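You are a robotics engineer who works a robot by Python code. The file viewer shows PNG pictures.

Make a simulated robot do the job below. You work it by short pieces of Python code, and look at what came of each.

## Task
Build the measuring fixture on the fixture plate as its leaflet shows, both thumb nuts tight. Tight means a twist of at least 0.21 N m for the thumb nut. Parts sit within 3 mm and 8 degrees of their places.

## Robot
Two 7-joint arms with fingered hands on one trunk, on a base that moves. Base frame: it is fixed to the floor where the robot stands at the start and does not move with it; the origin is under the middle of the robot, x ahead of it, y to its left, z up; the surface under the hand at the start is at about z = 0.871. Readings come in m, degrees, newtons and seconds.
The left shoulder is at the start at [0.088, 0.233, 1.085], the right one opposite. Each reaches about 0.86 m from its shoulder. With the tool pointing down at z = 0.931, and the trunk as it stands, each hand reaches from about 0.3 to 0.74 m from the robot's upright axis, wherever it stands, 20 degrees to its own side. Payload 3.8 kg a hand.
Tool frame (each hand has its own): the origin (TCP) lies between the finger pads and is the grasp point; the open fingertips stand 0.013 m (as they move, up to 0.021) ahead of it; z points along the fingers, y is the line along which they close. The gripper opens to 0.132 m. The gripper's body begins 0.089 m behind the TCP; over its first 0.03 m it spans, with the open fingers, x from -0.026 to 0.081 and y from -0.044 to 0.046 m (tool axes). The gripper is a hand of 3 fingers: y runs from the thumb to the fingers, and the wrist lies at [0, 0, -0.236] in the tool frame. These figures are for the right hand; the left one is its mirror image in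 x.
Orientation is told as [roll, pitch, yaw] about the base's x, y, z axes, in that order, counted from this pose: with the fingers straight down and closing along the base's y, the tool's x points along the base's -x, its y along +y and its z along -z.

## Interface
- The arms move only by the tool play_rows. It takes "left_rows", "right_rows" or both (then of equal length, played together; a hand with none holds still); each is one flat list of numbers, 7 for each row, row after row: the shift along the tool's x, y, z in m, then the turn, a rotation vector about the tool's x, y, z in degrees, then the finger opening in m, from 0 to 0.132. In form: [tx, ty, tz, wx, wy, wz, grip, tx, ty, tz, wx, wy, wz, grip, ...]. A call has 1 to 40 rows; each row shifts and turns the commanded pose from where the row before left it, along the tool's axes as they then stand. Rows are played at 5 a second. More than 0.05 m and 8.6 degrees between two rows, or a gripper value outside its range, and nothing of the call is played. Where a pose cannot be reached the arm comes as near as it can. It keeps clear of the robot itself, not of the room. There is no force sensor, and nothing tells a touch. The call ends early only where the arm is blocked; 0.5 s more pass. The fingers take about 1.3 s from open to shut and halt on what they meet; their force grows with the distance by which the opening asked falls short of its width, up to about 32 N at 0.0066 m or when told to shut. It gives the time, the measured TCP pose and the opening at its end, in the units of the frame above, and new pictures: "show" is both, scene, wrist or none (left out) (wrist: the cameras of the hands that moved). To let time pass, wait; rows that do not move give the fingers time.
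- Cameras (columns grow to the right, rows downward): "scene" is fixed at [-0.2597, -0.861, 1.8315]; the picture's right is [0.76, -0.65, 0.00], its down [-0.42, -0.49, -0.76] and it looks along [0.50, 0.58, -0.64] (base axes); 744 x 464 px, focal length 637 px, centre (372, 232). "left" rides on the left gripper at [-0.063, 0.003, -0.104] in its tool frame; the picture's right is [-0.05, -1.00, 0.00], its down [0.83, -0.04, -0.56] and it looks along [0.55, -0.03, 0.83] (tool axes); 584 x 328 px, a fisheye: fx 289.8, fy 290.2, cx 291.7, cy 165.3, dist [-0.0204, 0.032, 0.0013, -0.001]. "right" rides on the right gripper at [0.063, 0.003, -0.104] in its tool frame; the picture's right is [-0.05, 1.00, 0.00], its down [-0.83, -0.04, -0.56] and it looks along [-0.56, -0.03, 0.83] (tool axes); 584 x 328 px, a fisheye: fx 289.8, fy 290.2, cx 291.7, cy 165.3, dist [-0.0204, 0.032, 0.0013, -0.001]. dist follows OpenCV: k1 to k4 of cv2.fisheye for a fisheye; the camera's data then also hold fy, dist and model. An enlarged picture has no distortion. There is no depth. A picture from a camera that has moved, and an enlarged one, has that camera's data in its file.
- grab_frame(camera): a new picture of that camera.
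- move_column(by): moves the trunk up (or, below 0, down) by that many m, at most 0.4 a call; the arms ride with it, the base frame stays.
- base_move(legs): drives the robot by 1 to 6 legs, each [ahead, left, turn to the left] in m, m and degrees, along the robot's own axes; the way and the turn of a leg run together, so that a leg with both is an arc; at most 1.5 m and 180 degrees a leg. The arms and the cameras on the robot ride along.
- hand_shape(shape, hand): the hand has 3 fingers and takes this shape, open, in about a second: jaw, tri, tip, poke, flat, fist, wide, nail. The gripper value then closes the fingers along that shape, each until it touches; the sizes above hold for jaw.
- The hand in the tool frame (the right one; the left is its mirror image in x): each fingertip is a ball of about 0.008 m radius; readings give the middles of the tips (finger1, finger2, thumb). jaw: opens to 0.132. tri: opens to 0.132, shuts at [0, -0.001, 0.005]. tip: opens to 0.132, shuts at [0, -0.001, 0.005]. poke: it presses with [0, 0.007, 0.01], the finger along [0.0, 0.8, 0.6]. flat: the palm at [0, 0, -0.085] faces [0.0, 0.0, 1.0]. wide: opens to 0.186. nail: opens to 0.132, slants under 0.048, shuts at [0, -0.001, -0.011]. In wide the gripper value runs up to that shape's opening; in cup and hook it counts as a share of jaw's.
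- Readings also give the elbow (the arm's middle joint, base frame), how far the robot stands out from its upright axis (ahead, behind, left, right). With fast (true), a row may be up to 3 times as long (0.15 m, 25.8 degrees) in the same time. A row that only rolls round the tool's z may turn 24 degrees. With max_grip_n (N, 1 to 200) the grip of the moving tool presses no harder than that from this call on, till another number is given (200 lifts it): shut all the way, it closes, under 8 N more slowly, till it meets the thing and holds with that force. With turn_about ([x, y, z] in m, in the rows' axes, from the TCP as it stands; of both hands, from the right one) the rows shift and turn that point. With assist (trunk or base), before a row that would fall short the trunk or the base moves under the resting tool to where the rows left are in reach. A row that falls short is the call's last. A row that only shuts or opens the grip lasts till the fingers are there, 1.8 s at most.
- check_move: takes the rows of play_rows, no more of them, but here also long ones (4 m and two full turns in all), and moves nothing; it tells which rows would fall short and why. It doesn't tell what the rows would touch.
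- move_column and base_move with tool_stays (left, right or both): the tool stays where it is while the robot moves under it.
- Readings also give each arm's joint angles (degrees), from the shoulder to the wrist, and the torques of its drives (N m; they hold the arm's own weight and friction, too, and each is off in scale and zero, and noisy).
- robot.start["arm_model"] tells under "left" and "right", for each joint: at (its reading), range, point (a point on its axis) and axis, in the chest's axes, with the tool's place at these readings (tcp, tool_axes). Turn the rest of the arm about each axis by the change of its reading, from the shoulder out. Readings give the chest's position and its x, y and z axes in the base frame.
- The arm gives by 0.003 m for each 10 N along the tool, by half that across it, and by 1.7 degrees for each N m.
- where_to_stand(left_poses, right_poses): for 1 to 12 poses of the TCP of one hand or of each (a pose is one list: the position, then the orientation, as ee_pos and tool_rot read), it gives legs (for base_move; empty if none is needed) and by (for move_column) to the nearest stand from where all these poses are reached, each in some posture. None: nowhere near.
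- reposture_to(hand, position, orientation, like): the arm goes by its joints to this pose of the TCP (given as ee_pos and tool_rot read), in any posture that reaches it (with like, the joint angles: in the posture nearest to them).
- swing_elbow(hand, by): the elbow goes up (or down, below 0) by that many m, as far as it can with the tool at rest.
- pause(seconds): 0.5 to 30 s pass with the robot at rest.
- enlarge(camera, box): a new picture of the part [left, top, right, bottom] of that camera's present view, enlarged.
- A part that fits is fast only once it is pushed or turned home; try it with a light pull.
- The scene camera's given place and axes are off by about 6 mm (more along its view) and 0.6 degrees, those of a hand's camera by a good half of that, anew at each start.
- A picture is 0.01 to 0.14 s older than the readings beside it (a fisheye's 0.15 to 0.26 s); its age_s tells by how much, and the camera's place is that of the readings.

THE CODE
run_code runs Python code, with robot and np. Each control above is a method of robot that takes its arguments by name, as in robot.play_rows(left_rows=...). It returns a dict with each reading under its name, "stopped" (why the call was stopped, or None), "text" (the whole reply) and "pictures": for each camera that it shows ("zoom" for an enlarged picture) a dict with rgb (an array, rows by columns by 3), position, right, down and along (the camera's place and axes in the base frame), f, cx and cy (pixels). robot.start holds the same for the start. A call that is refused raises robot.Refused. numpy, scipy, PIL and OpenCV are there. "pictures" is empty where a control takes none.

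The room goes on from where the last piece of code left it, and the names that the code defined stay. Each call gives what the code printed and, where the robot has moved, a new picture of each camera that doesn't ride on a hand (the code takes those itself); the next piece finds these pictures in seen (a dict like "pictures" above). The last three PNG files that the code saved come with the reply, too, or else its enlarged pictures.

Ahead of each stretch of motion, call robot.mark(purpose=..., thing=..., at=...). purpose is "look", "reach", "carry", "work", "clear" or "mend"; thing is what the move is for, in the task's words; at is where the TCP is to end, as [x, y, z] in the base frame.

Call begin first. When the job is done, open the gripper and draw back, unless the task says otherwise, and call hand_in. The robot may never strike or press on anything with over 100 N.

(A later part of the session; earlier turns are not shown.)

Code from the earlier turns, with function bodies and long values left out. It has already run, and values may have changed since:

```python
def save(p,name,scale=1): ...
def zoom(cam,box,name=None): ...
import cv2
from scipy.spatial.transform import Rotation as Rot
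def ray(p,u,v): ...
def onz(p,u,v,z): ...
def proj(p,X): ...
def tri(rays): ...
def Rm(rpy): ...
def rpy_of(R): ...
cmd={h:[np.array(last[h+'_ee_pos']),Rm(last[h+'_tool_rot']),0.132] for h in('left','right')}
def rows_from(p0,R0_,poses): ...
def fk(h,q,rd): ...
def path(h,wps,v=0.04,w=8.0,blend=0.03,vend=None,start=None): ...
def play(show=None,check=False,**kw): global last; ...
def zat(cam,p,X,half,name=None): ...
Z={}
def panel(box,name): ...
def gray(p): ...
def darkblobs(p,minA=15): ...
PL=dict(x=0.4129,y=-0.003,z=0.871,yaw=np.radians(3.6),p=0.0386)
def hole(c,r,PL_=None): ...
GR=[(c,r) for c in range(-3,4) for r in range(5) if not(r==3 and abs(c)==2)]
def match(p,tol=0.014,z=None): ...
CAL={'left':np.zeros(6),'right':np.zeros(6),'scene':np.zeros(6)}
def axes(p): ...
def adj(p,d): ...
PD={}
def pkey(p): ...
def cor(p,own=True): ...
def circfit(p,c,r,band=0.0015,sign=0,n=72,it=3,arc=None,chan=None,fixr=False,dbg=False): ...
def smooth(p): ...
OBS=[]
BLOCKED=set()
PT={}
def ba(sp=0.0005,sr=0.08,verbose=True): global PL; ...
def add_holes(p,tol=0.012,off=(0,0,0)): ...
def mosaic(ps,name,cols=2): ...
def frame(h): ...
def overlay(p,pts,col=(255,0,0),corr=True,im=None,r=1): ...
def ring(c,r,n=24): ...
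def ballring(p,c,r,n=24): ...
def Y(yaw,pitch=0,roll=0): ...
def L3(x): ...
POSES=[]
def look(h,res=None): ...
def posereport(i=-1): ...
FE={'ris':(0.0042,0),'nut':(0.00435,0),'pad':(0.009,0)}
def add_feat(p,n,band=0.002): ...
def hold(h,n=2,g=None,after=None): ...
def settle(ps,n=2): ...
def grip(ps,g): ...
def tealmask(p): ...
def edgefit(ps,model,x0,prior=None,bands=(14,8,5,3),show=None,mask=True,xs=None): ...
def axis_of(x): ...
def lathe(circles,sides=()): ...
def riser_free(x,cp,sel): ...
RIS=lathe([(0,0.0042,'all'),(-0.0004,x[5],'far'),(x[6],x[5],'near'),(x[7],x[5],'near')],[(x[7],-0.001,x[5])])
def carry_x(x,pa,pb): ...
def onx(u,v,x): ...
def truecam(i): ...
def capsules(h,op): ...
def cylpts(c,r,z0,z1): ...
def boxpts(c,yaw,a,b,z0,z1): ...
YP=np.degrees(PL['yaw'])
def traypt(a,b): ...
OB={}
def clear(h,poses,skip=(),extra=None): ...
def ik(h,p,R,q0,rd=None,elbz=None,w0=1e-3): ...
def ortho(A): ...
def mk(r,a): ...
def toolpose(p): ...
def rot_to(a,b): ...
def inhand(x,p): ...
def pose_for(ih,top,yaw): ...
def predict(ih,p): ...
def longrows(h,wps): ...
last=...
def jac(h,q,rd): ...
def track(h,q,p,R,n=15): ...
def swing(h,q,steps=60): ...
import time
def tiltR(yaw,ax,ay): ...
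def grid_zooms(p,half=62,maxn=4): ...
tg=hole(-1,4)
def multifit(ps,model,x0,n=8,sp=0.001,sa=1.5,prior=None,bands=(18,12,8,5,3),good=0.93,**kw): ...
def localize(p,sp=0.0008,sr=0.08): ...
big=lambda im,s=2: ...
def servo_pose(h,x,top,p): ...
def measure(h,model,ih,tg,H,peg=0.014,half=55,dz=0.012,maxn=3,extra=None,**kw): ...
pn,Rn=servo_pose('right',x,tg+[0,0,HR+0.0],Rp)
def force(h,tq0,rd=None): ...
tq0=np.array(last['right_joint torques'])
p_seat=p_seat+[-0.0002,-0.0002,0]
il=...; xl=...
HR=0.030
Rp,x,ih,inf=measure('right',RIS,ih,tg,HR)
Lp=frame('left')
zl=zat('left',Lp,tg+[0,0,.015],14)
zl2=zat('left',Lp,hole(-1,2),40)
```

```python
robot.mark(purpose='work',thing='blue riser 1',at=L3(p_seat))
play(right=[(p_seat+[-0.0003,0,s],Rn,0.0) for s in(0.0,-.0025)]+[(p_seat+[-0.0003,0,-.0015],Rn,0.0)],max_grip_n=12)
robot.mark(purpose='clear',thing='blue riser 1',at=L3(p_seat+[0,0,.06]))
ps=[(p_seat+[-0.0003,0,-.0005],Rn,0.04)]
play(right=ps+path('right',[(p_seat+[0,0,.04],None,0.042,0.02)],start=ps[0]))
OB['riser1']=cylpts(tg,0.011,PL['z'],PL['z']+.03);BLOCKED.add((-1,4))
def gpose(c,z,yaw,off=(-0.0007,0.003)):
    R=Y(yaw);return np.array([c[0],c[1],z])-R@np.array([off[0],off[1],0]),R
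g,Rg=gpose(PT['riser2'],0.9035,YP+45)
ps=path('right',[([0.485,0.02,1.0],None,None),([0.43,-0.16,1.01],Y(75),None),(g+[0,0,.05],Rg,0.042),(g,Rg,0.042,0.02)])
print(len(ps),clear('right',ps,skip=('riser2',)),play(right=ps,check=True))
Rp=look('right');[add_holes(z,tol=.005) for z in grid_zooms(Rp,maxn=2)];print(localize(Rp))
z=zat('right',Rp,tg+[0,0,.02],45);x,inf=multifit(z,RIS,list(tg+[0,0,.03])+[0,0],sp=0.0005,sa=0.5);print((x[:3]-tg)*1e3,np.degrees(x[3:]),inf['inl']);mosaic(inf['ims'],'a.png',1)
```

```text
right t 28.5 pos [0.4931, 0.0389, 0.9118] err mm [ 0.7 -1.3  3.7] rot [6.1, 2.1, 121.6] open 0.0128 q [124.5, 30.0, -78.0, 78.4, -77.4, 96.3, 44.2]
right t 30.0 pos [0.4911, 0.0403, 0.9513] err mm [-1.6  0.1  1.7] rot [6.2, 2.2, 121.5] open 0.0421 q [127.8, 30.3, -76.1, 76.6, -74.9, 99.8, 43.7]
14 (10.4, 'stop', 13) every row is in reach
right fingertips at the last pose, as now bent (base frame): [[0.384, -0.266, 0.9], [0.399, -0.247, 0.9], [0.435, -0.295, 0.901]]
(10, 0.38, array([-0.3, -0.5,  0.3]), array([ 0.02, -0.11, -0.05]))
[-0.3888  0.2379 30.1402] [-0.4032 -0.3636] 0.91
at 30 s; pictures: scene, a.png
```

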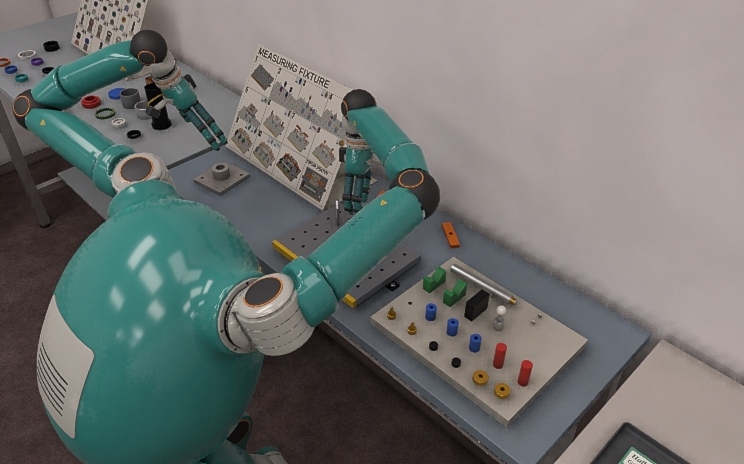

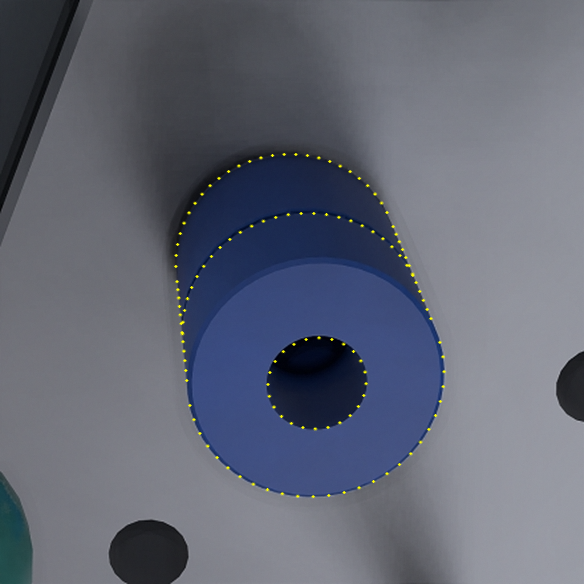

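```python
robot.mark(purpose='reach',thing='blue riser 2',at=L3(g))
play(right=settle(grip(ps+[ps[-1]],0.0),1),max_grip_n=12);print(last['right_fingertips'])
Rp=look('right');z=zat('right',Rp,PT['riser3'],40);add_feat(z,'riser3',band=.003);print(localize(Rp))
z=zat('right',Rp,PT['riser2']-[0,0,.012],55);x,inf=multifit(z,RIS,list(PT['riser2'])+[0,0],n=12);ih=inhand(x,Rp);print(inf['inl'],(x[:3]-PT['riser2'])*1e3,np.degrees(x[3:]),ih,(toolpose(Rp)[0]-cmd['right'][0])*1e3)
mosaic(inf['ims'],'a.png',1)
```

```text
right t 35.1 pos [0.4131, -0.2758, 0.9051] err mm [-0.2  0.3  1.6] rot [0.1, -0.1, 48.9] open 0.014 q [119.1, 93.9, -84.7, 126.3, -75.9, 83.2, 98.8]
[[0.0124, 0.0147, 0.0037], [-0.012, 0.0177, 0.0052], [-0.0003, -0.0127, 0.0042]]
riser3 off mm [-0.77 -0.37] r 4.29
(1, 0.21, array([-0.2,  0.7,  0.2]), array([-0.01, -0.  , -0.  ]))
0.77 [-0.3342  0.8347  0.1696] [-1.2837  0.3899] (array([-0.0019,  0.0046, -0.007 ]), array([-0.024 ,  0.0125, -0.9996])) [ 0.0853 -1.0644  0.5122]
at 35 s; pictures: scene, a.png
```

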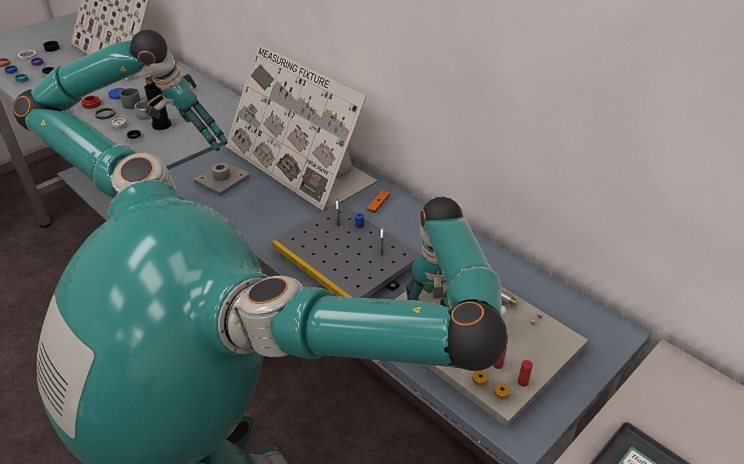

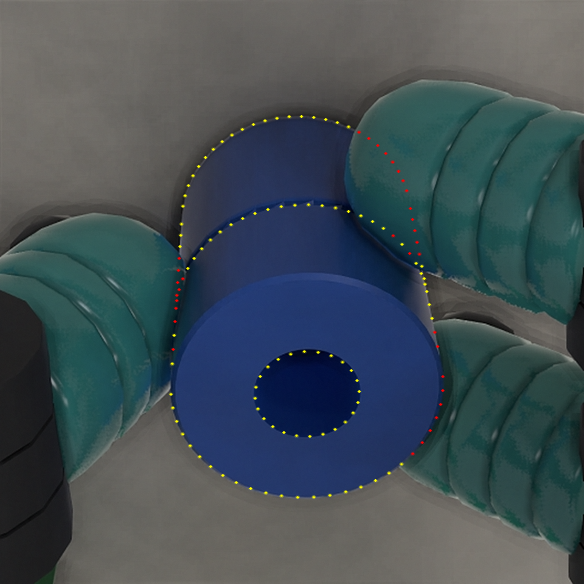

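```python
def heldpts(ih,H,r,peg=0.014):
    s=np.linspace(0,H,5);return np.array([ih[0]-ih[1]*v for v in list(s)+[H+peg-.004]]),np.array([r]*5+[.004])
def carry_path(h,via,ph,Rh,lift=0.022,vl=0.008,drop=0.03):
    p0=cmd[h][0];up=path(h,[(p0+[0,0,lift],None,None,vl)])
    if len(up)>=3: up=[(p0+[0,0,lift*s],cmd[h][1],cmd[h][2]) for s in(0.2,0.55,1.0)]
    return up+path(h,[(p0+[0,0,lift+.02],None,None,0.025)]+via+[(ph+[0,0,drop],Rh,None),(ph,Rh,None,0.018)],start=up[-1])
def insert(h,x,p,top,H0,gr=0.0,press=0.003,step=0.003):
    pn,Rn=servo_pose(h,x,top,p);dz=cmd[h][0][2]-pn[2]
    zs_=[min(dz,H0+0.002),H0+0.0005,H0-0.0015]+list(np.arange(H0-0.0015-step,-press,-step))+[-press]
    return [(pn+[0,0,s],Rn,gr) for s in zs_],pn,Rn
del OB['riser2'];tg=hole(-1,2)
ph,Rh=pose_for(ih,tg+[0,0,HR+0.019],YP+50)
ps=carry_path('right',[([0.395,-0.18,0.985],None,None),([0.395,-0.02,0.985],Rh,None)],ph,Rh)
print(len(ps),clear('right',ps[3:],extra=heldpts(ih,.03,.011)),play(right=ps,check=True)[:60])
assert clear('right',ps[3:],extra=heldpts(ih,.03,.011))[0]>6
robot.mark(purpose='carry',thing='blue riser 2',at=L3(ph-[0,0,.019]))
play(right=settle(ps))
Rp,x,ih,inf=measure('right',RIS,ih,tg,HR);mosaic(inf['ims'],'a.png',1)
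```

```text
15 (29.3, 'stud_l', 10) every row is in reach
right fingertips at the last pose, as 
right t 38.6 pos [0.4192, 0.0317, 0.9303] err mm [-0.7  0.7  1.7] rot [0.7, -1.3, 53.4] open 0.0129 q [132.1, 41.4, -82.7, 104.5, -72.5, 82.6, 127.1]
loc (2, 0.34, array([ 0.4,  1.1, -0.6]), array([-0.02,  0.  , -0.02])) | fit 0.61 0.85 78 tilt [-1.56 -1.88] 
 base-hole mm [-0.67 -0.41 21.21] pegtip [-0.21 -0.79  7.22] tcp-cmd [-0.91 -0.12  1.5 ] ih [-1.9  5.5 -7.7] [-0.029  0.054 -0.998]
at 39 s; pictures: scene, a.png
```

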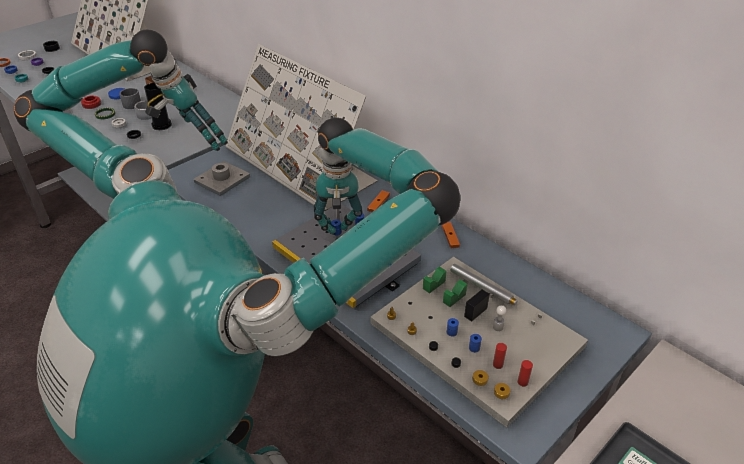

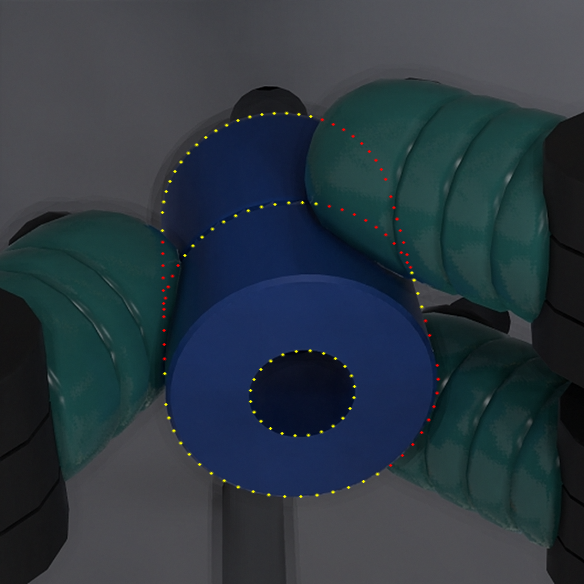

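```python
def grid_zooms(p,half=60,maxn=3):
    q=cor(p);gs=[g for g in GR if g not in BLOCKED];H=np.array([hole(*g) for g in gs]);uv=proj(q,H)
    m=cv2.dilate(tealmask(p).astype(np.uint8),np.ones((9,9),np.uint8))>0
    d=np.linalg.norm(H-q['position'],axis=1);ok=(uv[:,0]>14)&(uv[:,0]<570)&(uv[:,1]>10)&(uv[:,1]<318)
    ok[ok]&=~m[uv[ok,1].astype(int),uv[ok,0].astype(int)]
    vis=uv[ok];w=(0.15/d[ok])**3;zs=[]
    cs=np.array([[a,b] for a in np.arange(half,584-half+1,8) for b in np.arange(half,328-half+1,8)],float)
    while len(vis) and len(zs)<maxn:
        ins=(np.abs(vis[None]-cs[:,None]).max(2)<half-10);i=(ins*w).sum(1).argmax()
        if not ins[i].any(): break
        c=cs[i];z=zoom(p['cam'],[c[0]-half,c[1]-half,c[0]+half,c[1]+half]);z['cam']=p['cam'];zs.append(z);vis=vis[~ins[i]];w=w[~ins[i]]
    return zs
def add_holes(p,tol=None,band=0.0028):
    smooth(p);q=cor(p);n=0;rs=[];H,W=p['rgb'].shape[:2]
    have={o[1] for o in OBS if o[0] is p}
    for g_ in GR:
        if g_ in BLOCKED or g_ in have: continue
        X=hole(*g_);u,v=proj(q,X)
        if not(10<u<W-10 and 10<v<H-10) or (X-q['position'])@q['along']<0.03: continue
        f=circfit(q,X,0.0042,band=band,sign=1,n=48,it=4)
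        if f is None or f[3]<0.85 or abs(f[1]-0.0042)>0.0003 or np.linalg.norm(f[0]-X)>0.005: continue
        uv=proj(q,f[0]);OBS.append((p,g_,uv[0],uv[1],0.5));n+=1;rs.append(f[1])
    return n,(round(float(np.median(rs))*1e3,2) if rs else None)
def locate(p,maxn=3,extra=None):
    zs=grid_zooms(p,maxn=maxn)
    for z in zs: add_holes(z)
    if extra: extra(p)
    localize(p)
    for z in zs: add_holes(z,band=0.001)
    return localize(p)
def measure(h,model,ih,tg,H,peg=0.014,half=55,dz=0.012,maxn=3,extra=None,**kw):
    p=look(h);lo=locate(p,maxn,extra)
    x0=predict(ih,p);z=zat(h,p,x0[:3]-[0,0,dz],half);x,inf=multifit(z,model,x0,**kw);a=axis_of(x)[:,2];inf['z']=z
    t,R=toolpose(p)
    print('loc',lo,'| fit',inf['med'],inf['inl'],inf['n'],'tilt',np.round(np.degrees(x[3:5]),2),'\n base-hole mm',np.round((x[:3]-a*H-tg)*1e3,2),'pegtip',np.round((x[:3]-a*(H+peg)-tg)*1e3,2),'tcp-cmd',np.round((t-cmd[h][0])*1e3,2),'ih',np.round(inhand(x,p)[0]*1e3,1),np.round(inhand(x,p)[1],3))
    return p,x,inhand(x,p),inf
def show(ims,name='a.png',gain=True,cols=None):
    out=[]
    for im in ims:
        im=im['rgb'] if isinstance(im,dict) else im
        if gain: im=np.clip(im*min(2.5,max(1,110/np.median(im))),0,255).astype(np.uint8)
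        out.append(im)
    mosaic(out,name,cols or min(len(out),3))
t0=time.time();Rp,x,ih,inf=measure('right',RIS,ih,tg,HR);show(inf['ims']);print(time.time()-t0)
```

```text
loc (14, 0.29, array([ 0.2,  1.2, -0.5]), array([ 0.03,  0.04, -0.07])) | fit 0.65 0.89 79 tilt [-1.78 -2.03] 
 base-hole mm [-0.26 -0.29 20.79] pegtip [ 0.24 -0.72  6.8 ] tcp-cmd [-0.78 -0.13  1.52] ih [-2.2  5.5 -7.2] [-0.03   0.058 -0.998]
7.190016031265259
at 39 s; pictures: a.png
```

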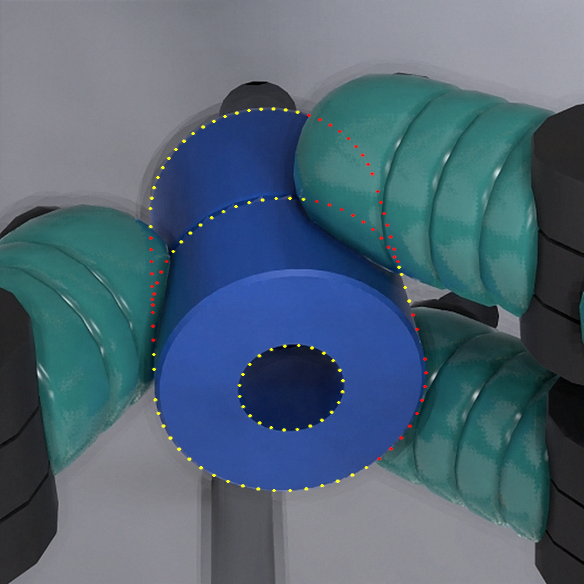

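```python
ps,pn,Rn=insert('right',x,Rp,tg+[0,0,HR],0.014,step=0.004,press=0.004)
robot.mark(purpose='work',thing='blue riser 2',at=L3(pn))
play(right=settle(ps))
Rp,x,ih,inf=measure('right',RIS,ih,tg,HR);show(inf['ims'])
```

```text
right t 40.7 pos [0.4196, 0.0318, 0.9088] err mm [-1.4  1.2  5.2] rot [3.1, -1.7, 53.4] open 0.0138 q [128.2, 41.6, -83.2, 104.7, -74.1, 79.7, 126.0]
loc (9, 0.43, array([-0.2,  0.5,  0.2]), array([-0.01, -0.1 , -0.05])) | fit 0.39 0.96 79 tilt [-0.23  0.21] 
 base-hole mm [0.07 0.09 0.33] pegtip [  0.02   0.03 -13.67] tcp-cmd [-0.72  0.47  4.21] ih [-2.   5.2 -8.9] [-0.038  0.054 -0.998]
at 41 s; pictures: scene, a.png
```

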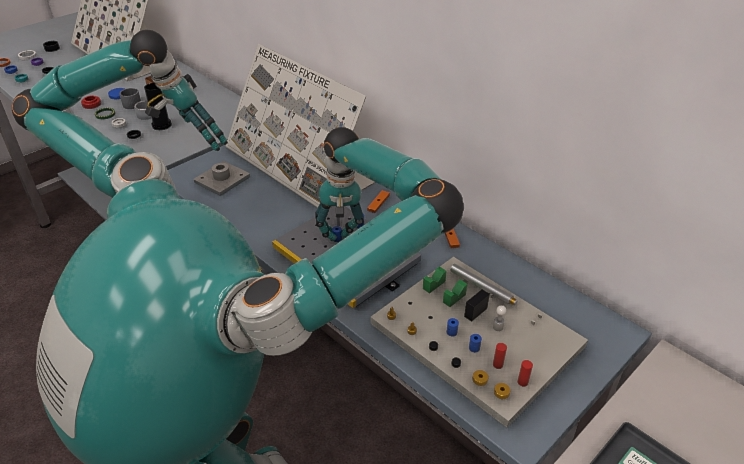

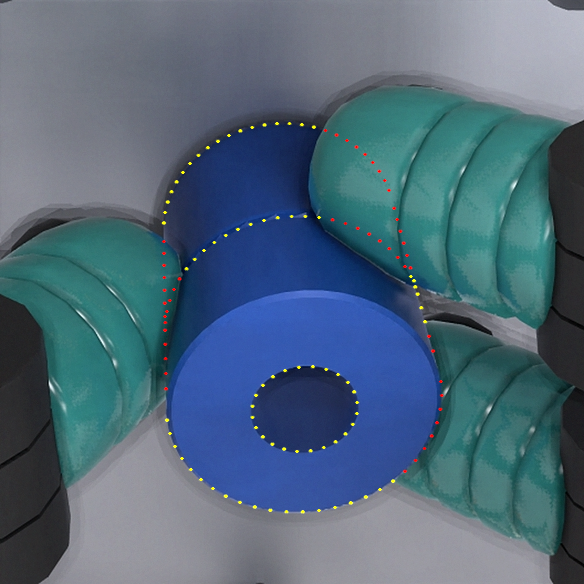

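```python
play(right=[(pn+[0,0,-.001],Rn,0.0)]*3+settle([(pn+[0,0,s],Rn,0.0) for s in(.0005,.002)]),max_grip_n=2)
Rp,x,ih,inf=measure('right',RIS,ih,tg,HR);show(inf['ims']);print(last['right_fingertips'])
```

```text
right t 42.4 pos [0.4211, 0.0303, 0.9113] err mm [ 0.1 -0.3  1.7] rot [3.1, -1.6, 53.4] open 0.0148 q [128.3, 41.5, -83.2, 104.5, -73.8, 80.0, 125.9]
loc (9, 0.27, array([0.5, 0.8, 1.2]), array([-0.  , -0.02,  0.01])) | fit 0.55 0.92 95 tilt [-0.78  0.99] 
 base-hole mm [ 0.26 -0.39  1.27] pegtip [  0.02  -0.58 -12.72] tcp-cmd [-0.04  0.6  -0.81] ih [-1.7  5.1 -8.8] [-0.051  0.049 -0.997]
[[0.0127, 0.017, 0.0051], [-0.0121, 0.0173, 0.0049], [-0.0001, -0.0141, 0.004]]
at 42 s; pictures: scene, a.png
```

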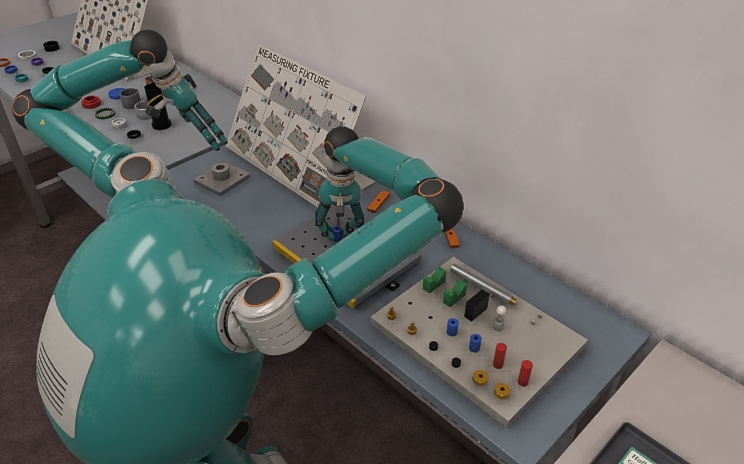

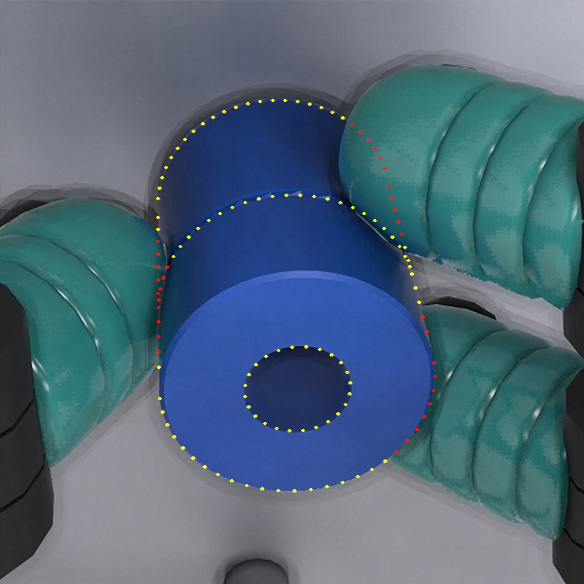

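```python
def release(h,name,op,pz,rise=0.035):
    """ease to height pz, open, and return the first rows of the way up (not yet played)"""
    p=cmd[h][0].copy();p[2]=pz;robot.mark(purpose='clear',thing=name,at=L3(p+[0,0,rise]))
    play(**{h:[(p,cmd[h][1],cmd[h][2]),(p,cmd[h][1],op)]})
    return (p+[0,0,rise],None,op,0.025)
def pick_riser(n,name,up,via,yaw,F=12):
    g,Rg=gpose(PT[n],0.9035,yaw,off=(-0.0012,0.003))
    ps=path('right',[up]+[(p,Rg if R is None else R,None) for p,R in via]+[(g+[0,0,.045],Rg,0.042),(g,Rg,0.042,0.02)])
    cl=clear('right',ps[1:],skip=(n,));tx=play(right=ps,check=True);print(len(ps),cl,tx[:60]);assert cl[0]>3 and tx.startswith('every')
    robot.mark(purpose='reach',thing=name,at=L3(g))
    play(right=settle(grip(ps+[ps[-1]],0.0),1),max_grip_n=F)
    p=look('right');z=zat('right',p,PT[n]-[0,0,.012],55);x,inf=multifit(z,RIS,list(PT[n])+[0,0],n=10,good=.85);ih=inhand(x,p)
    print(inf['inl'],np.round((x[:3]-PT[n])*1e3,1),np.degrees(x[3:]),ih);del OB[n];return ih,inf
up=release('right','blue riser 2',0.04,pn[2]-0.001)
OB['riser2']=cylpts(tg,0.011,PL['z'],PL['z']+.03);BLOCKED.add((-1,2))
ih,inf=pick_riser('riser3','blue riser 3',up,[([0.40,-0.02,0.975],None),([0.40,-0.22,0.975],None)],YP+45);show(inf['ims'])
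```

```text
right t 43.7 pos [0.4181, 0.0321, 0.9067] err mm [-2.9  1.5  0.1] rot [3.1, -1.6, 53.4] open 0.0403 q [128.0, 41.5, -83.4, 104.8, -74.2, 79.7, 126.1]
15 (13.8, 'pad1', 13) every row is in reach
right fingertips at the last pose, as 
right t 48.8 pos [0.4138, -0.3298, 0.9023] err mm [-2.7  2.6 -1.2] rot [0.0, 0.0, 48.7] open 0.0134 q [114.5, 101.2, -83.2, 123.8, -76.5, 83.4, 88.7]
0.91 [-0.3 -1.  -0.4] [0.1775 0.2779] (array([-0.0018, -0.0007, -0.0098]), array([-0.0002, -0.0031, -1.    ]))
at 49 s; pictures: scene, a.png
```

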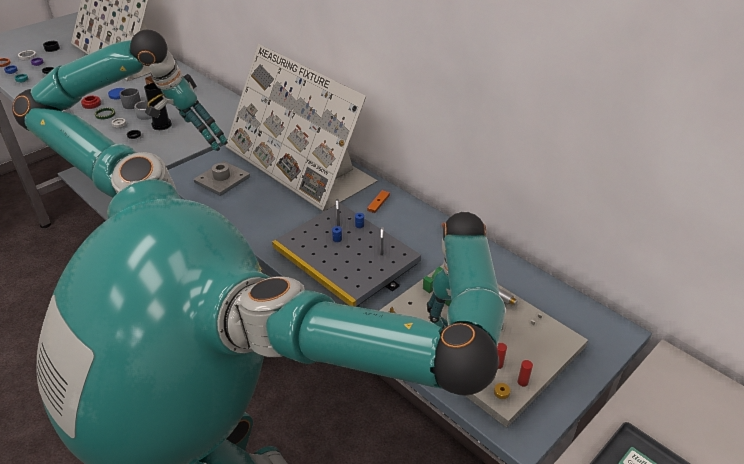

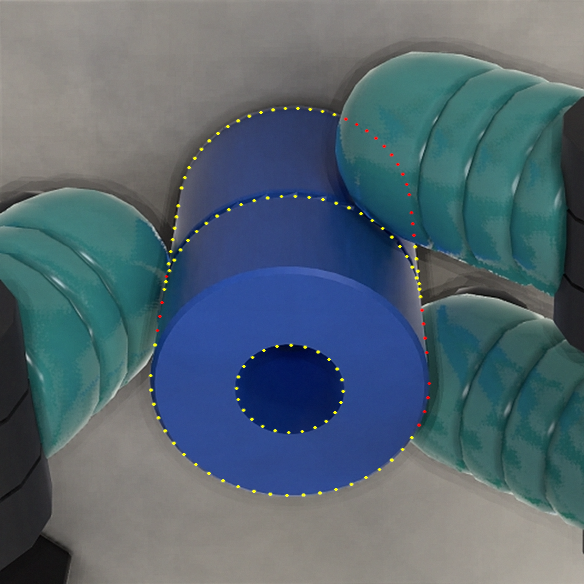

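```python
for P in POSES:
    if P['h']!='right': continue
    t,R=toolpose(P['p']);k=pkey(P['p']) in PD
    print(k,*[np.round((P[a][0]-t)*1e3,1) for a in('cmd','rd','fk')],np.round((adj(P['p'],CAL['right'])['position']-cor(P['p'])['position'])*1e3,1),np.round(np.degrees(Rot.from_matrix(P['cmd'][1]@R.T).as_rotvec()),2))
print(last['text'])
```

```text
False [-1.7  0.4  0.3] [-1.4  1.   1.3] [-0.2  1.1  0.8] [0. 0. 0.] [ 0.08 -0.09 -0.05]
True [-1.   0.  -0.2] [-0.7  0.5  0.9] [0.1 0.9 0.5] [ 0.7 -0.5 -0.3] [ 0.02 -0.    0.  ]
False [-0.3  0.7 -0.7] [-1.   1.5  1.2] [ 0.5  2.4 -0.4] [0. 0. 0.] [-0.05 -0.09  0.02]
True [0.9 1.1 0.2] [-0.6  0.1  2.9] [0.9 1.3 0.1] [0.  0.9 0.5] [ 0.   -0.03  0.01]
True [ 0.3 -1.5  1.2] [-1.  -1.2 -0.1] [-1.9 -0.6  1.1] [-0.2 -0.3 -0.6] [ 0.13 -0.1   0.04]
True [-0.2 -0.5  0.5] [-1.1 -1.   0.8] [-1.7 -0.9  0.5] [-0.5 -1.1 -2.5] [-0.03 -0.02  0.12]
True [ 0.1 -0.3 -1.1] [0.7 0.2 2.1] [-1.6 -0.6  1.1] [ 0.3 -0.8  0.6] [0.21 0.11 0.07]
True [-0.  -0.5 -5.6] [-0.3 -0.4  1.6] [-1.5 -0.7  1.7] [ 0.4  0.3 -0.7] [0.17 0.12 0.12]
True [-0.6 -1.1  1.1] [-0.2 -0.1  0.8] [-0.7 -0.6  0.7] [ 0.1 -0.5 -0.6] [0.25 0.01 0.07]
True [ -0.6  -0.9 -10.1] [-1.1  0.1  1.6] [-0.3  0.   1.6] [ 0.   0.5 -0.7] [0.07 0.31 0.1 ]
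True [-1.  -0.2 -0.3] [-0.4  0.1  2.3] [ 0.2 -1.   2. ] [ 0.8 -2.2 -0.4] [0.1  0.01 0.09]
True [ 0.6 -1.1  1.4] [-1.  -0.9  3. ] [-0.2 -0.9  2.6] [-0.4  0.2  0.6] [0.14 0.04 0.08]
True [-0.1  1.1 -0.5] [-0.3  1.3  1.1] [-0.1  1.6  1. ] [-0.6 -0.4 -0.3] [-0.22 -0.02 -0.3 ]
True [ 0.8  0.1 -1.5] [0.1 0.8 0.1] [1.3 0.  0.4] [-0.3 -0.7 -1.2] [-0.06  0.13  0.14]
True [ 0.8  0.1 -1.5] [0.1 0.8 0.1] [1.3 0.  0.4] [-0.3 -0.7 -1.2] [-0.06  0.13  0.14]
True [ 0.7 -0.5 -4.2] [-0.7  0.7  1. ] [-1.   0.2  1.2] [-0.5 -0.3 -0.1] [-0.07  0.37  0.15]
True [ 0.  -0.6  0.8] [ 0.2 -0.9  2.5] [-1.7 -0.   0.6] [-0.4 -1.3  0.5] [0.05 0.27 0.14]
False [ 3.5 -1.   2.8] [0.8 1.6 1.6] [1.  1.6 1.8] [0. 0. 0.] [-0.07 -0.14 -0.15]
time_s: 48.8
left_ee_pos: [0.2957, 0.3749, 1.0716]
left_tool_rot: [0.2, 20.1, -180.0]
left_opening: 0.1317
left_shape: jaw
left_fingertips: [[-0.012, 0.0737, 0.0046], [0.0118, 0.0739, 0.0049], [0.0001, -0.0751, 0.0044]]
left_joint angles: [128.9, 134.3, -58.2, 137.5, -58.5, 97.5, 128.5]
left_joint torques: [0.41, -2.14, 2.69, -2.93, 0.16, -0.44, 0.02]
left_elbow: [0.0038, 0.5388, 1.1586]
right_ee_pos: [0.4138, -0.3298, 0.9023]
right_tool_rot: [0.0, 0.0, 48.7]
right_opening: 0.0134
right_shape: jaw
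right_fingertips: [[0.0117, 0.0098, 0.0054], [-0.0115, 0.0138, 0.0047], [-0.0002, -0.0195, 0.0045]]
right_joint angles: [114.5, 101.2, -83.2, 123.8, -76.5, 83.4, 88.7]
right_joint torques: [7.92, 1.47, 5.3, -0.6, -0.19, -0.09, 0.09]
right_elbow: [0.1911, -0.5291, 1.1679]
right joints allow a turn about the tool's z of: [80.0, -260.0]
trunk travel left (down, up): [-0.375, 0.107]
robot x, y, heading: [-0.0011, -0.0012, -0.1]
stands out: [0.468, 0.28, 0.616, 0.605]
chest position: [0.0409, 0.0008, 1.0752]
chest axes: [[0.8937, 0.0, -0.4487], [0.0, 1.0, 0.0], [0.4487, 0.0, 0.8937]]
at 49 s; pictures: none, as the robot has not moved
```

```python
BIAS={'right':(np.array([-.0004,0,.0013]),np.array([-.0005,0,.0011])),'left':(np.zeros(3),np.zeros(3))}
def sync(h,thr=0.0015,p=None):
    e=[np.array(last[h+'_ee_pos'])-BIAS[h][0],fk(h,last[h+'_joint angles'],last)[0]-BIAS[h][1]]
    if p is not None: e+=[toolpose(p)[0]]*(4 if pkey(p) in PD else 1)
    d=np.mean(e,0)-cmd[h][0];dr=np.degrees(Rot.from_matrix(Rm(last[h+'_tool_rot'])@cmd[h][1].T).magnitude())
    if np.linalg.norm(d)>thr: cmd[h][0]=cmd[h][0]+d;print('re-based by',np.round(d*1e3,1))
    if dr>0.6: cmd[h][1]=Rm(last[h+'_tool_rot']);print('turn re-based by',round(dr,1))
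def release(h,name,op,pz,rise=0.035):
    p=cmd[h][0].copy();p[2]=pz;robot.mark(purpose='clear',thing=name,at=L3(p+[0,0,rise]))
    play(**{h:[(p,cmd[h][1],cmd[h][2]),(p,cmd[h][1],op)]});sync(h)
    return (cmd[h][0]+[0,0,rise],None,op,0.025)
def carry_to(h,name,ih,tg,H,yaw,via,r=.011,peg=0.014,hover=0.019,minc=5,skip=(),**kw):
    ph,Rh=pose_for(ih,tg+[0,0,H+hover],yaw)
    ps=carry_path(h,[(p,Rh if R is None else R,None) for p,R in via],ph,Rh,**kw)
    cl=clear(h,ps[3:],extra=heldpts(ih,H,r,peg),skip=skip);tx=play(check=True,**{h:ps});print(len(ps),cl,tx[:60]);assert cl[0]>minc and tx.startswith('every'),tx
    robot.mark(purpose='carry',thing=name,at=L3(ph-[0,0,hover]))
    play(**{h:settle(ps)})
sync('right',p=POSES[-1]['p']);tg=hole(1,4)
carry_to('right','blue riser 3',ih,tg,HR,YP+45,[([0.44,-0.22,1.012],None),([0.49,-0.07,1.012],None)],drop=0.05)
Rp,x,ih,inf=measure('right',RIS,ih,tg,HR);show(inf['ims'])
```

```text
re-based by [-2.6  2.1 -2.5]
17 (22.7, 'stud_r', 9) every row is in reach
right fingertips at the last pose, as 
right t 52.8 pos [0.4929, -0.0355, 0.9292] err mm [ 0.8 -2.2  3.2] rot [0.0, 0.0, 48.7] open 0.0144 q [127.7, 48.4, -83.9, 96.3, -74.0, 86.1, 116.0]
loc (13, 0.21, array([ 0.4, -0.7,  0.1]), array([ 0.05, -0.01, -0.  ])) | fit 0.44 0.86 92 tilt [-2.54 -0.76] 
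 base-hole mm [ 1.14 -2.81 21.21] pegtip [ 1.32 -3.43  7.22] tcp-cmd [ 1.09 -3.13  1.64] ih [ -2.8   0.7 -10.3] [-0.026  0.039 -0.999]
at 53 s; pictures: scene, a.png
```

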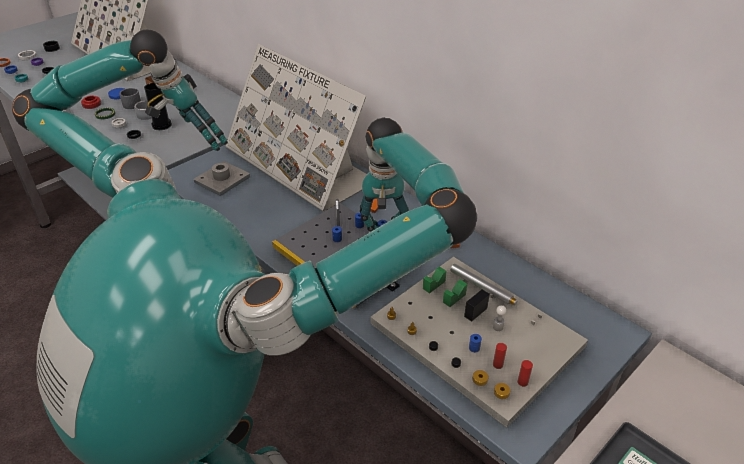

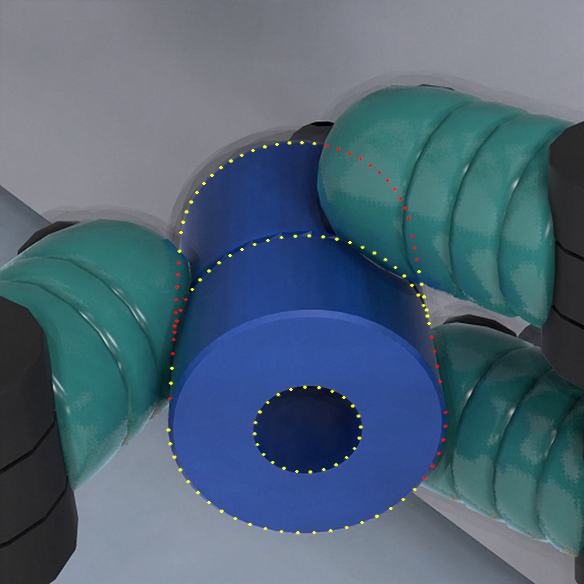

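```python
sync('right',p=Rp)
pn,Rn=servo_pose('right',x,tg+[0,0,HR+0.016],Rp)
play(right=settle(path('right',[(pn,Rn,None,0.004)])))
Rp,x,ih,inf=measure('right',RIS,ih,tg,HR)
def offxy(x,tg,H,peg=0.014): return np.linalg.norm((x[:3]-axis_of(x)[:,2]*(H+peg)-tg)[:2])
if offxy(x,tg,HR)<0.0016 and inf['inl']>0.8:
    ps,pn,Rn=insert('right',x,Rp,tg+[0,0,HR],0.014,step=0.004,press=0.003)
    robot.mark(purpose='work',thing='blue riser 3',at=L3(pn))
    play(right=settle(ps[1:]))
    Rp,x,ih,inf=measure('right',RIS,ih,tg,HR)
show(inf['ims'])
```

```text
re-based by [ 1.2 -2.8  1.7]
right t 53.7 pos [0.4915, -0.033, 0.9252] err mm [-1.   1.2  2.8] rot [1.8, -1.5, 48.7] open 0.0134 q [126.5, 49.2, -83.2, 97.0, -73.9, 84.2, 115.7]
loc (13, 0.39, array([ 0.4,  0.2, -0.6]), array([ 0.01, -0.12, -0.09])) | fit 0.57 0.85 91 tilt [0.75 0.93] 
 base-hole mm [ 0.69  0.87 16.39] pegtip [0.46 1.05 2.39] tcp-cmd [0.18 0.87 0.59] ih [ -2.8  -0.6 -10.1] [-0.026  0.012 -1.   ]
right t 55.5 pos [0.4923, -0.0336, 0.9065] err mm [0.8 1.2 3.6] rot [0.8, -1.6, 48.7] open 0.0133 q [125.3, 48.8, -84.2, 98.2, -76.2, 82.7, 116.8]
loc (14, 0.24, array([ 1.2,  0.7, -0. ]), array([ 0.  , -0.01, -0.02])) | fit 0.66 0.85 88 tilt [-0.14  0.19] 
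 base-hole mm [0.14 0.18 0.16] pegtip [  0.09   0.15 -13.84] tcp-cmd [0.68 1.03 2.92] ih [ -2.8  -0.3 -10.9] [-0.032  0.014 -0.999]
at 56 s; pictures: scene, a.png
```

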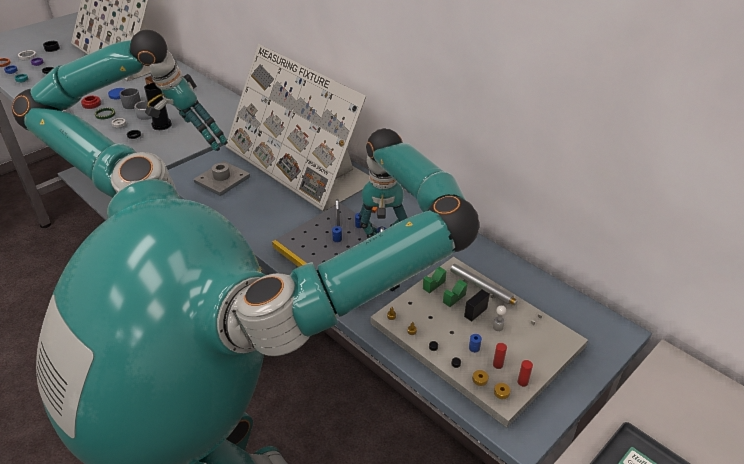

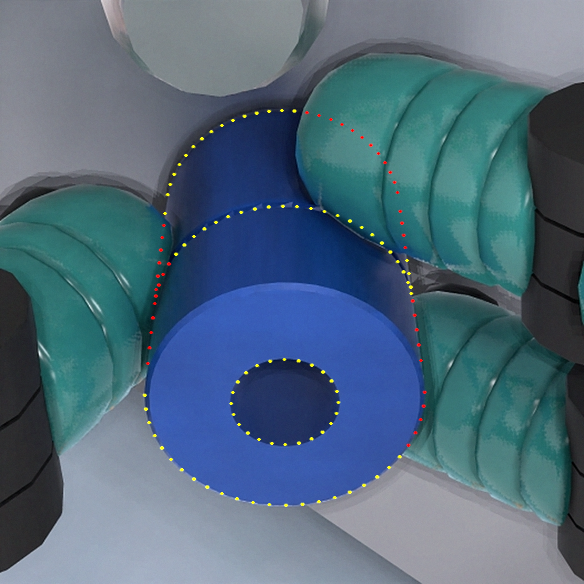

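```python
up=release('right','blue riser 3',0.04,pn[2]-0.0005,rise=0.06)
OB['riser3']=cylpts(tg,0.011,PL['z'],PL['z']+.03);BLOCKED.add((1,4))
ih,inf=pick_riser('riser4','blue riser 4',up,[([0.495,-0.06,1.0],Y(YP+52)),([0.44,-0.30,0.99],Y(YP+120))],YP+135);show(inf['ims']);print(last['right_fingertips'])
```

```text
right t 56.8 pos [0.4936, -0.0338, 0.9073] err mm [2.1 1.  1.9] rot [0.7, -1.3, 48.6] open 0.0409 q [125.3, 48.9, -84.2, 98.2, -76.2, 82.9, 116.7]
re-based by [2.2 1.1 0.7]
18 (4.5, 'post1', 16) every row is in reach
right fingertips at the last pose, as 
right t 62.7 pos [0.4207, -0.3839, 0.9056] err mm [-0.9  0.2  2.1] rot [-0.1, 0.1, 138.7] open 0.0154 q [104.8, 106.4, -74.9, 118.3, -76.0, 84.3, -12.0]
0.86 [2.8 3.2 0.2] [-2.145   0.9602] (array([-0.001 , -0.0002, -0.0077]), array([-0.0091, -0.0404, -0.9991]))
[[0.0119, 0.014, 0.005], [-0.0119, 0.0146, 0.005], [0.0, -0.0159, 0.0037]]
at 63 s; pictures: scene, a.png
```

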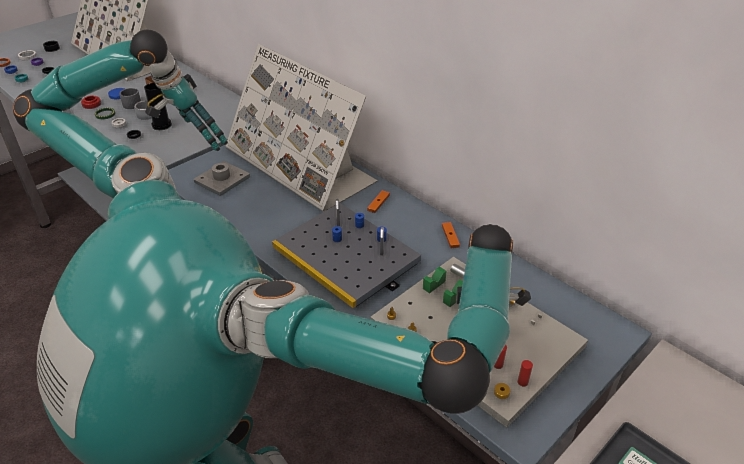

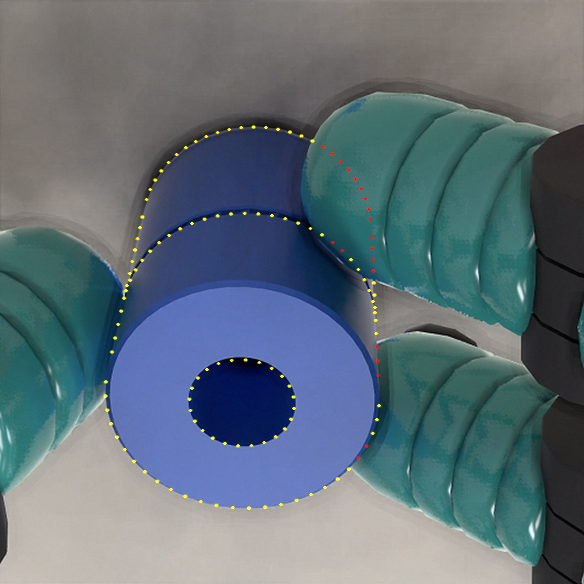

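```python
Rp=POSES[-1]['p'];Rp=frame('right');save(Rp,'a.png',2)
FE['thr']=(0.0048,0)
for i in(1,2,3): PT['thr%d'%i]=np.array([*PT['riser%d'%i][:2],0.8805])
add_feat(Z['R3h'],'thr1')
zz={}
for n in('thr1','thr2','thr3','pad1','pad2','pin1','pin2'):
    u,v=proj(cor(Rp),PT[n]);print(n,round(u),round(v))
    if 10<u<574 and 10<v<318:
        zz[n]=zat('right',Rp,PT[n],30)
        if n[:3]!='pin': add_feat(zz[n],n,band=0.004)
print(locate(Rp))
show(list(zz.values()),'b.png',cols=4)
```

```text
thr1 off mm [0.05 0.07] r 4.81
thr1 160 270
thr1 rejected (array([ 0.409 , -0.2155,  0.8805]), np.float64(0.004344073254496824), 0.21325589467677136, 0.5833333333333334)
thr2 189 241
thr2 rejected (array([ 0.4132, -0.2726,  0.8805]), np.float64(0.00477962865982309), 0.021103909101393738, 0.5277777777777778)
thr3 233 197
thr3 rejected (array([ 0.4141, -0.3261,  0.8805]), np.float64(0.004243823110892002), 0.1661535006233592, 0.375)
pad1 301 249
pad1 rejected (array([ 0.3608, -0.3307,  0.889 ]), np.float64(0.00898831764067138), 0.06144027000350334, 0.6111111111111112)
pad2 371 201
pad2 rejected (array([ 0.3628, -0.389 ,  0.8897]), np.float64(0.010379770794529964), 0.29396406911271455, 0.3472222222222222)
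pin1 210 325
pin2 248 305
None
at 63 s; pictures: a.png
```

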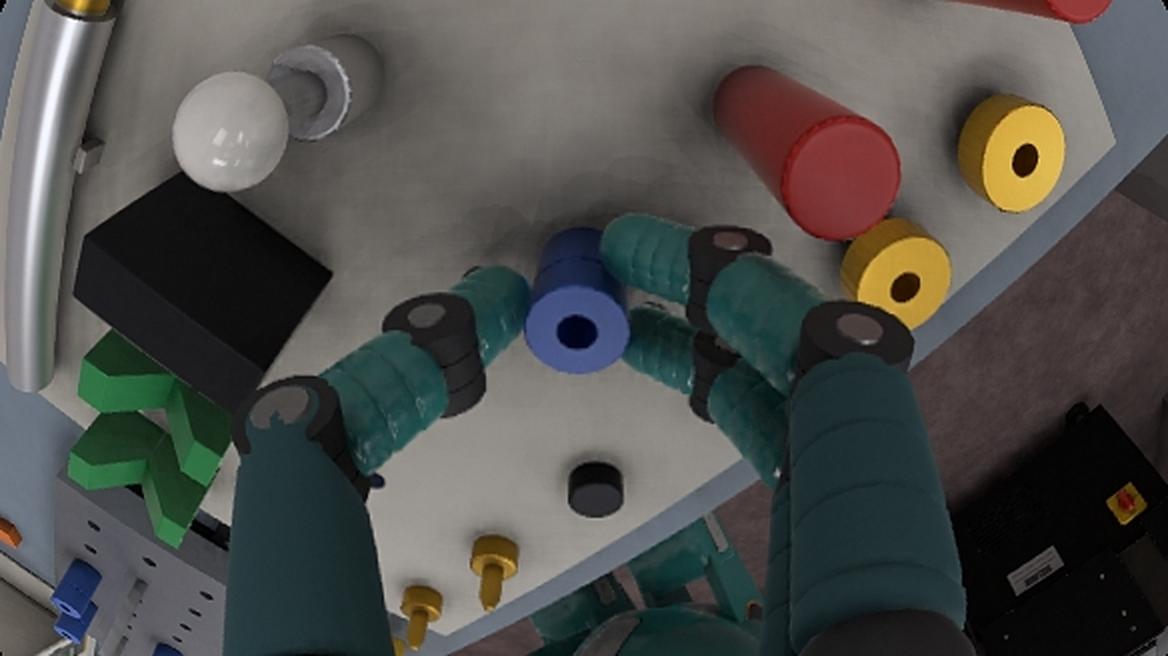

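```python
for n in('nut1','nut2'): zz[n]=zat('right',Rp,PT[n],40);add_feat(zz[n],n,band=0.003)
print(localize(Rp))
zz['pad1']=zat('right',Rp,PT['pad1']-[0,0,.004],22);zz['pin2']=zat('right',Rp,PT['pin2']-[0,0,.014],26)
zz['post1']=zat('right',Rp,traypt(0,-0.224)+[0,0,.035],64);zz['ball']=zat('right',Rp,PT['ball']-[0,0,.015],66)
Z.update({'R4_'+k:v for k,v in zz.items()})
show([zz['pad1'],zz['pin2'],zz['nut2']],'a.png');show([zz['post1'],zz['ball']],'b.png')
```

```text
nut1 off mm [1.22 1.74] r 4.39
nut2 off mm [1.17 1.83] r 4.38
(2, 0.48, array([ 1.9, -0.3, -0.5]), array([-0.01,  0.02, -0.01]))
at 63 s; pictures: a.png, b.png
```

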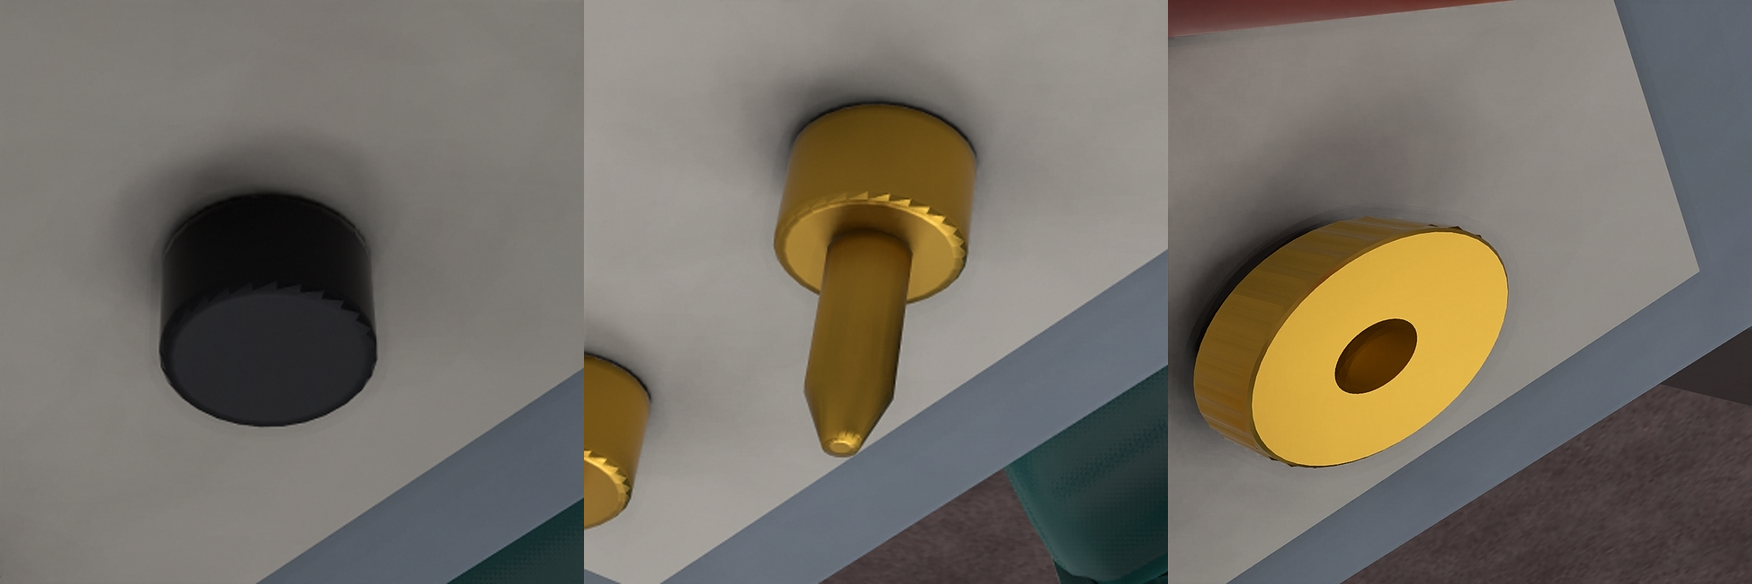

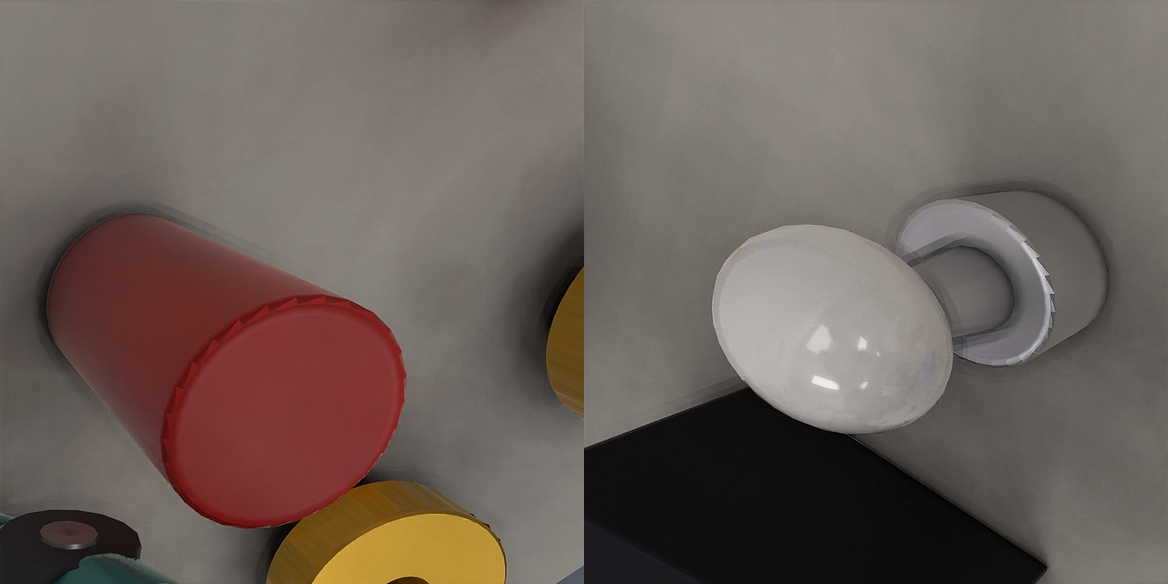

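```python
def place_peg(h,name,model,ih,tg,H,peg=0.014,tol=0.0025,press=0.003,minin=0.8,step=0.004,**kw):
    global pn,Rn
    p,x,ih,inf=measure(h,model,ih,tg,H,peg,**kw);sync(h,p=p)
    if inf['inl']<minin: print('poor fit');return p,x,ih,inf,False
    if offxy(x,tg,H,peg)>tol or np.degrees(np.hypot(x[3],x[4]))>4:
        pn,Rn=servo_pose(h,x,tg+[0,0,H+peg+.002],p);play(**{h:settle(path(h,[(pn,Rn,None,0.004)]))})
        p,x,ih,inf=measure(h,model,ih,tg,H,peg,**kw)
        if inf['inl']<minin or offxy(x,tg,H,peg)>0.002: print('not lined up');return p,x,ih,inf,False
    ps,pn,Rn=insert(h,x,p,tg+[0,0,H],peg,step=step,press=press)
    robot.mark(purpose='work',thing=name,at=L3(pn));play(**{h:settle(ps)})
    p,x,ih,inf=measure(h,model,ih,tg,H,peg,**kw)
    return p,x,ih,inf,abs(x[2]-tg[2]-H)<0.0012
tg=hole(1,2)
carry_to('right','blue riser 4',ih,tg,HR,YP+122,[([0.405,-0.30,0.985],Y(YP+132)),([0.395,-0.08,0.985],None)])
Rp,x,ih,inf,ok=place_peg('right','blue riser 4',RIS,ih,tg,HR);print(ok);show(inf['ims'])
```

```text
16 (21.8, 'post1', 0) every row is in reach
right fingertips at the last pose, as 
right t 66.4 pos [0.4204, -0.0385, 0.9293] err mm [-2.1 -0.9  1.3] rot [-2.2, -0.5, 125.7] open 0.0153 q [125.1, 53.1, -77.5, 114.5, -76.3, 85.8, 53.2]
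loc (12, 0.23, array([-0.7,  0.4,  0.6]), array([-0.05, -0.03,  0.  ])) | fit 0.26 0.87 86 tilt [ 0.59 -0.75] 
 base-hole mm [-1.32 -0.34 19.37] pegtip [-1.14 -0.19  5.37] tcp-cmd [-0.86 -0.2  -0.06] ih [-1.1  0.8 -8.1] [-0.01 -0.02 -1.  ]
right t 68.4 pos [0.4229, -0.0375, 0.9098] err mm [-1.2 -0.4  4.1] rot [-1.6, -0.4, 125.8] open 0.0154 q [123.3, 51.8, -78.7, 114.2, -78.5, 84.9, 53.4]
loc (12, 0.19, array([ 0.8, -0.1, -0.4]), array([ 0.04, -0.01,  0.03])) | fit 0.26 0.85 82 tilt [-0.89 -0.37] 
 base-hole mm [ 0.12 -0.1   0.24] pegtip [  0.21  -0.31 -13.76] tcp-cmd [-0.89  0.06  2.28] ih [-1.2  0.7 -9. ] [-0.024 -0.032 -0.999]
True
at 68 s; pictures: scene, a.png
```

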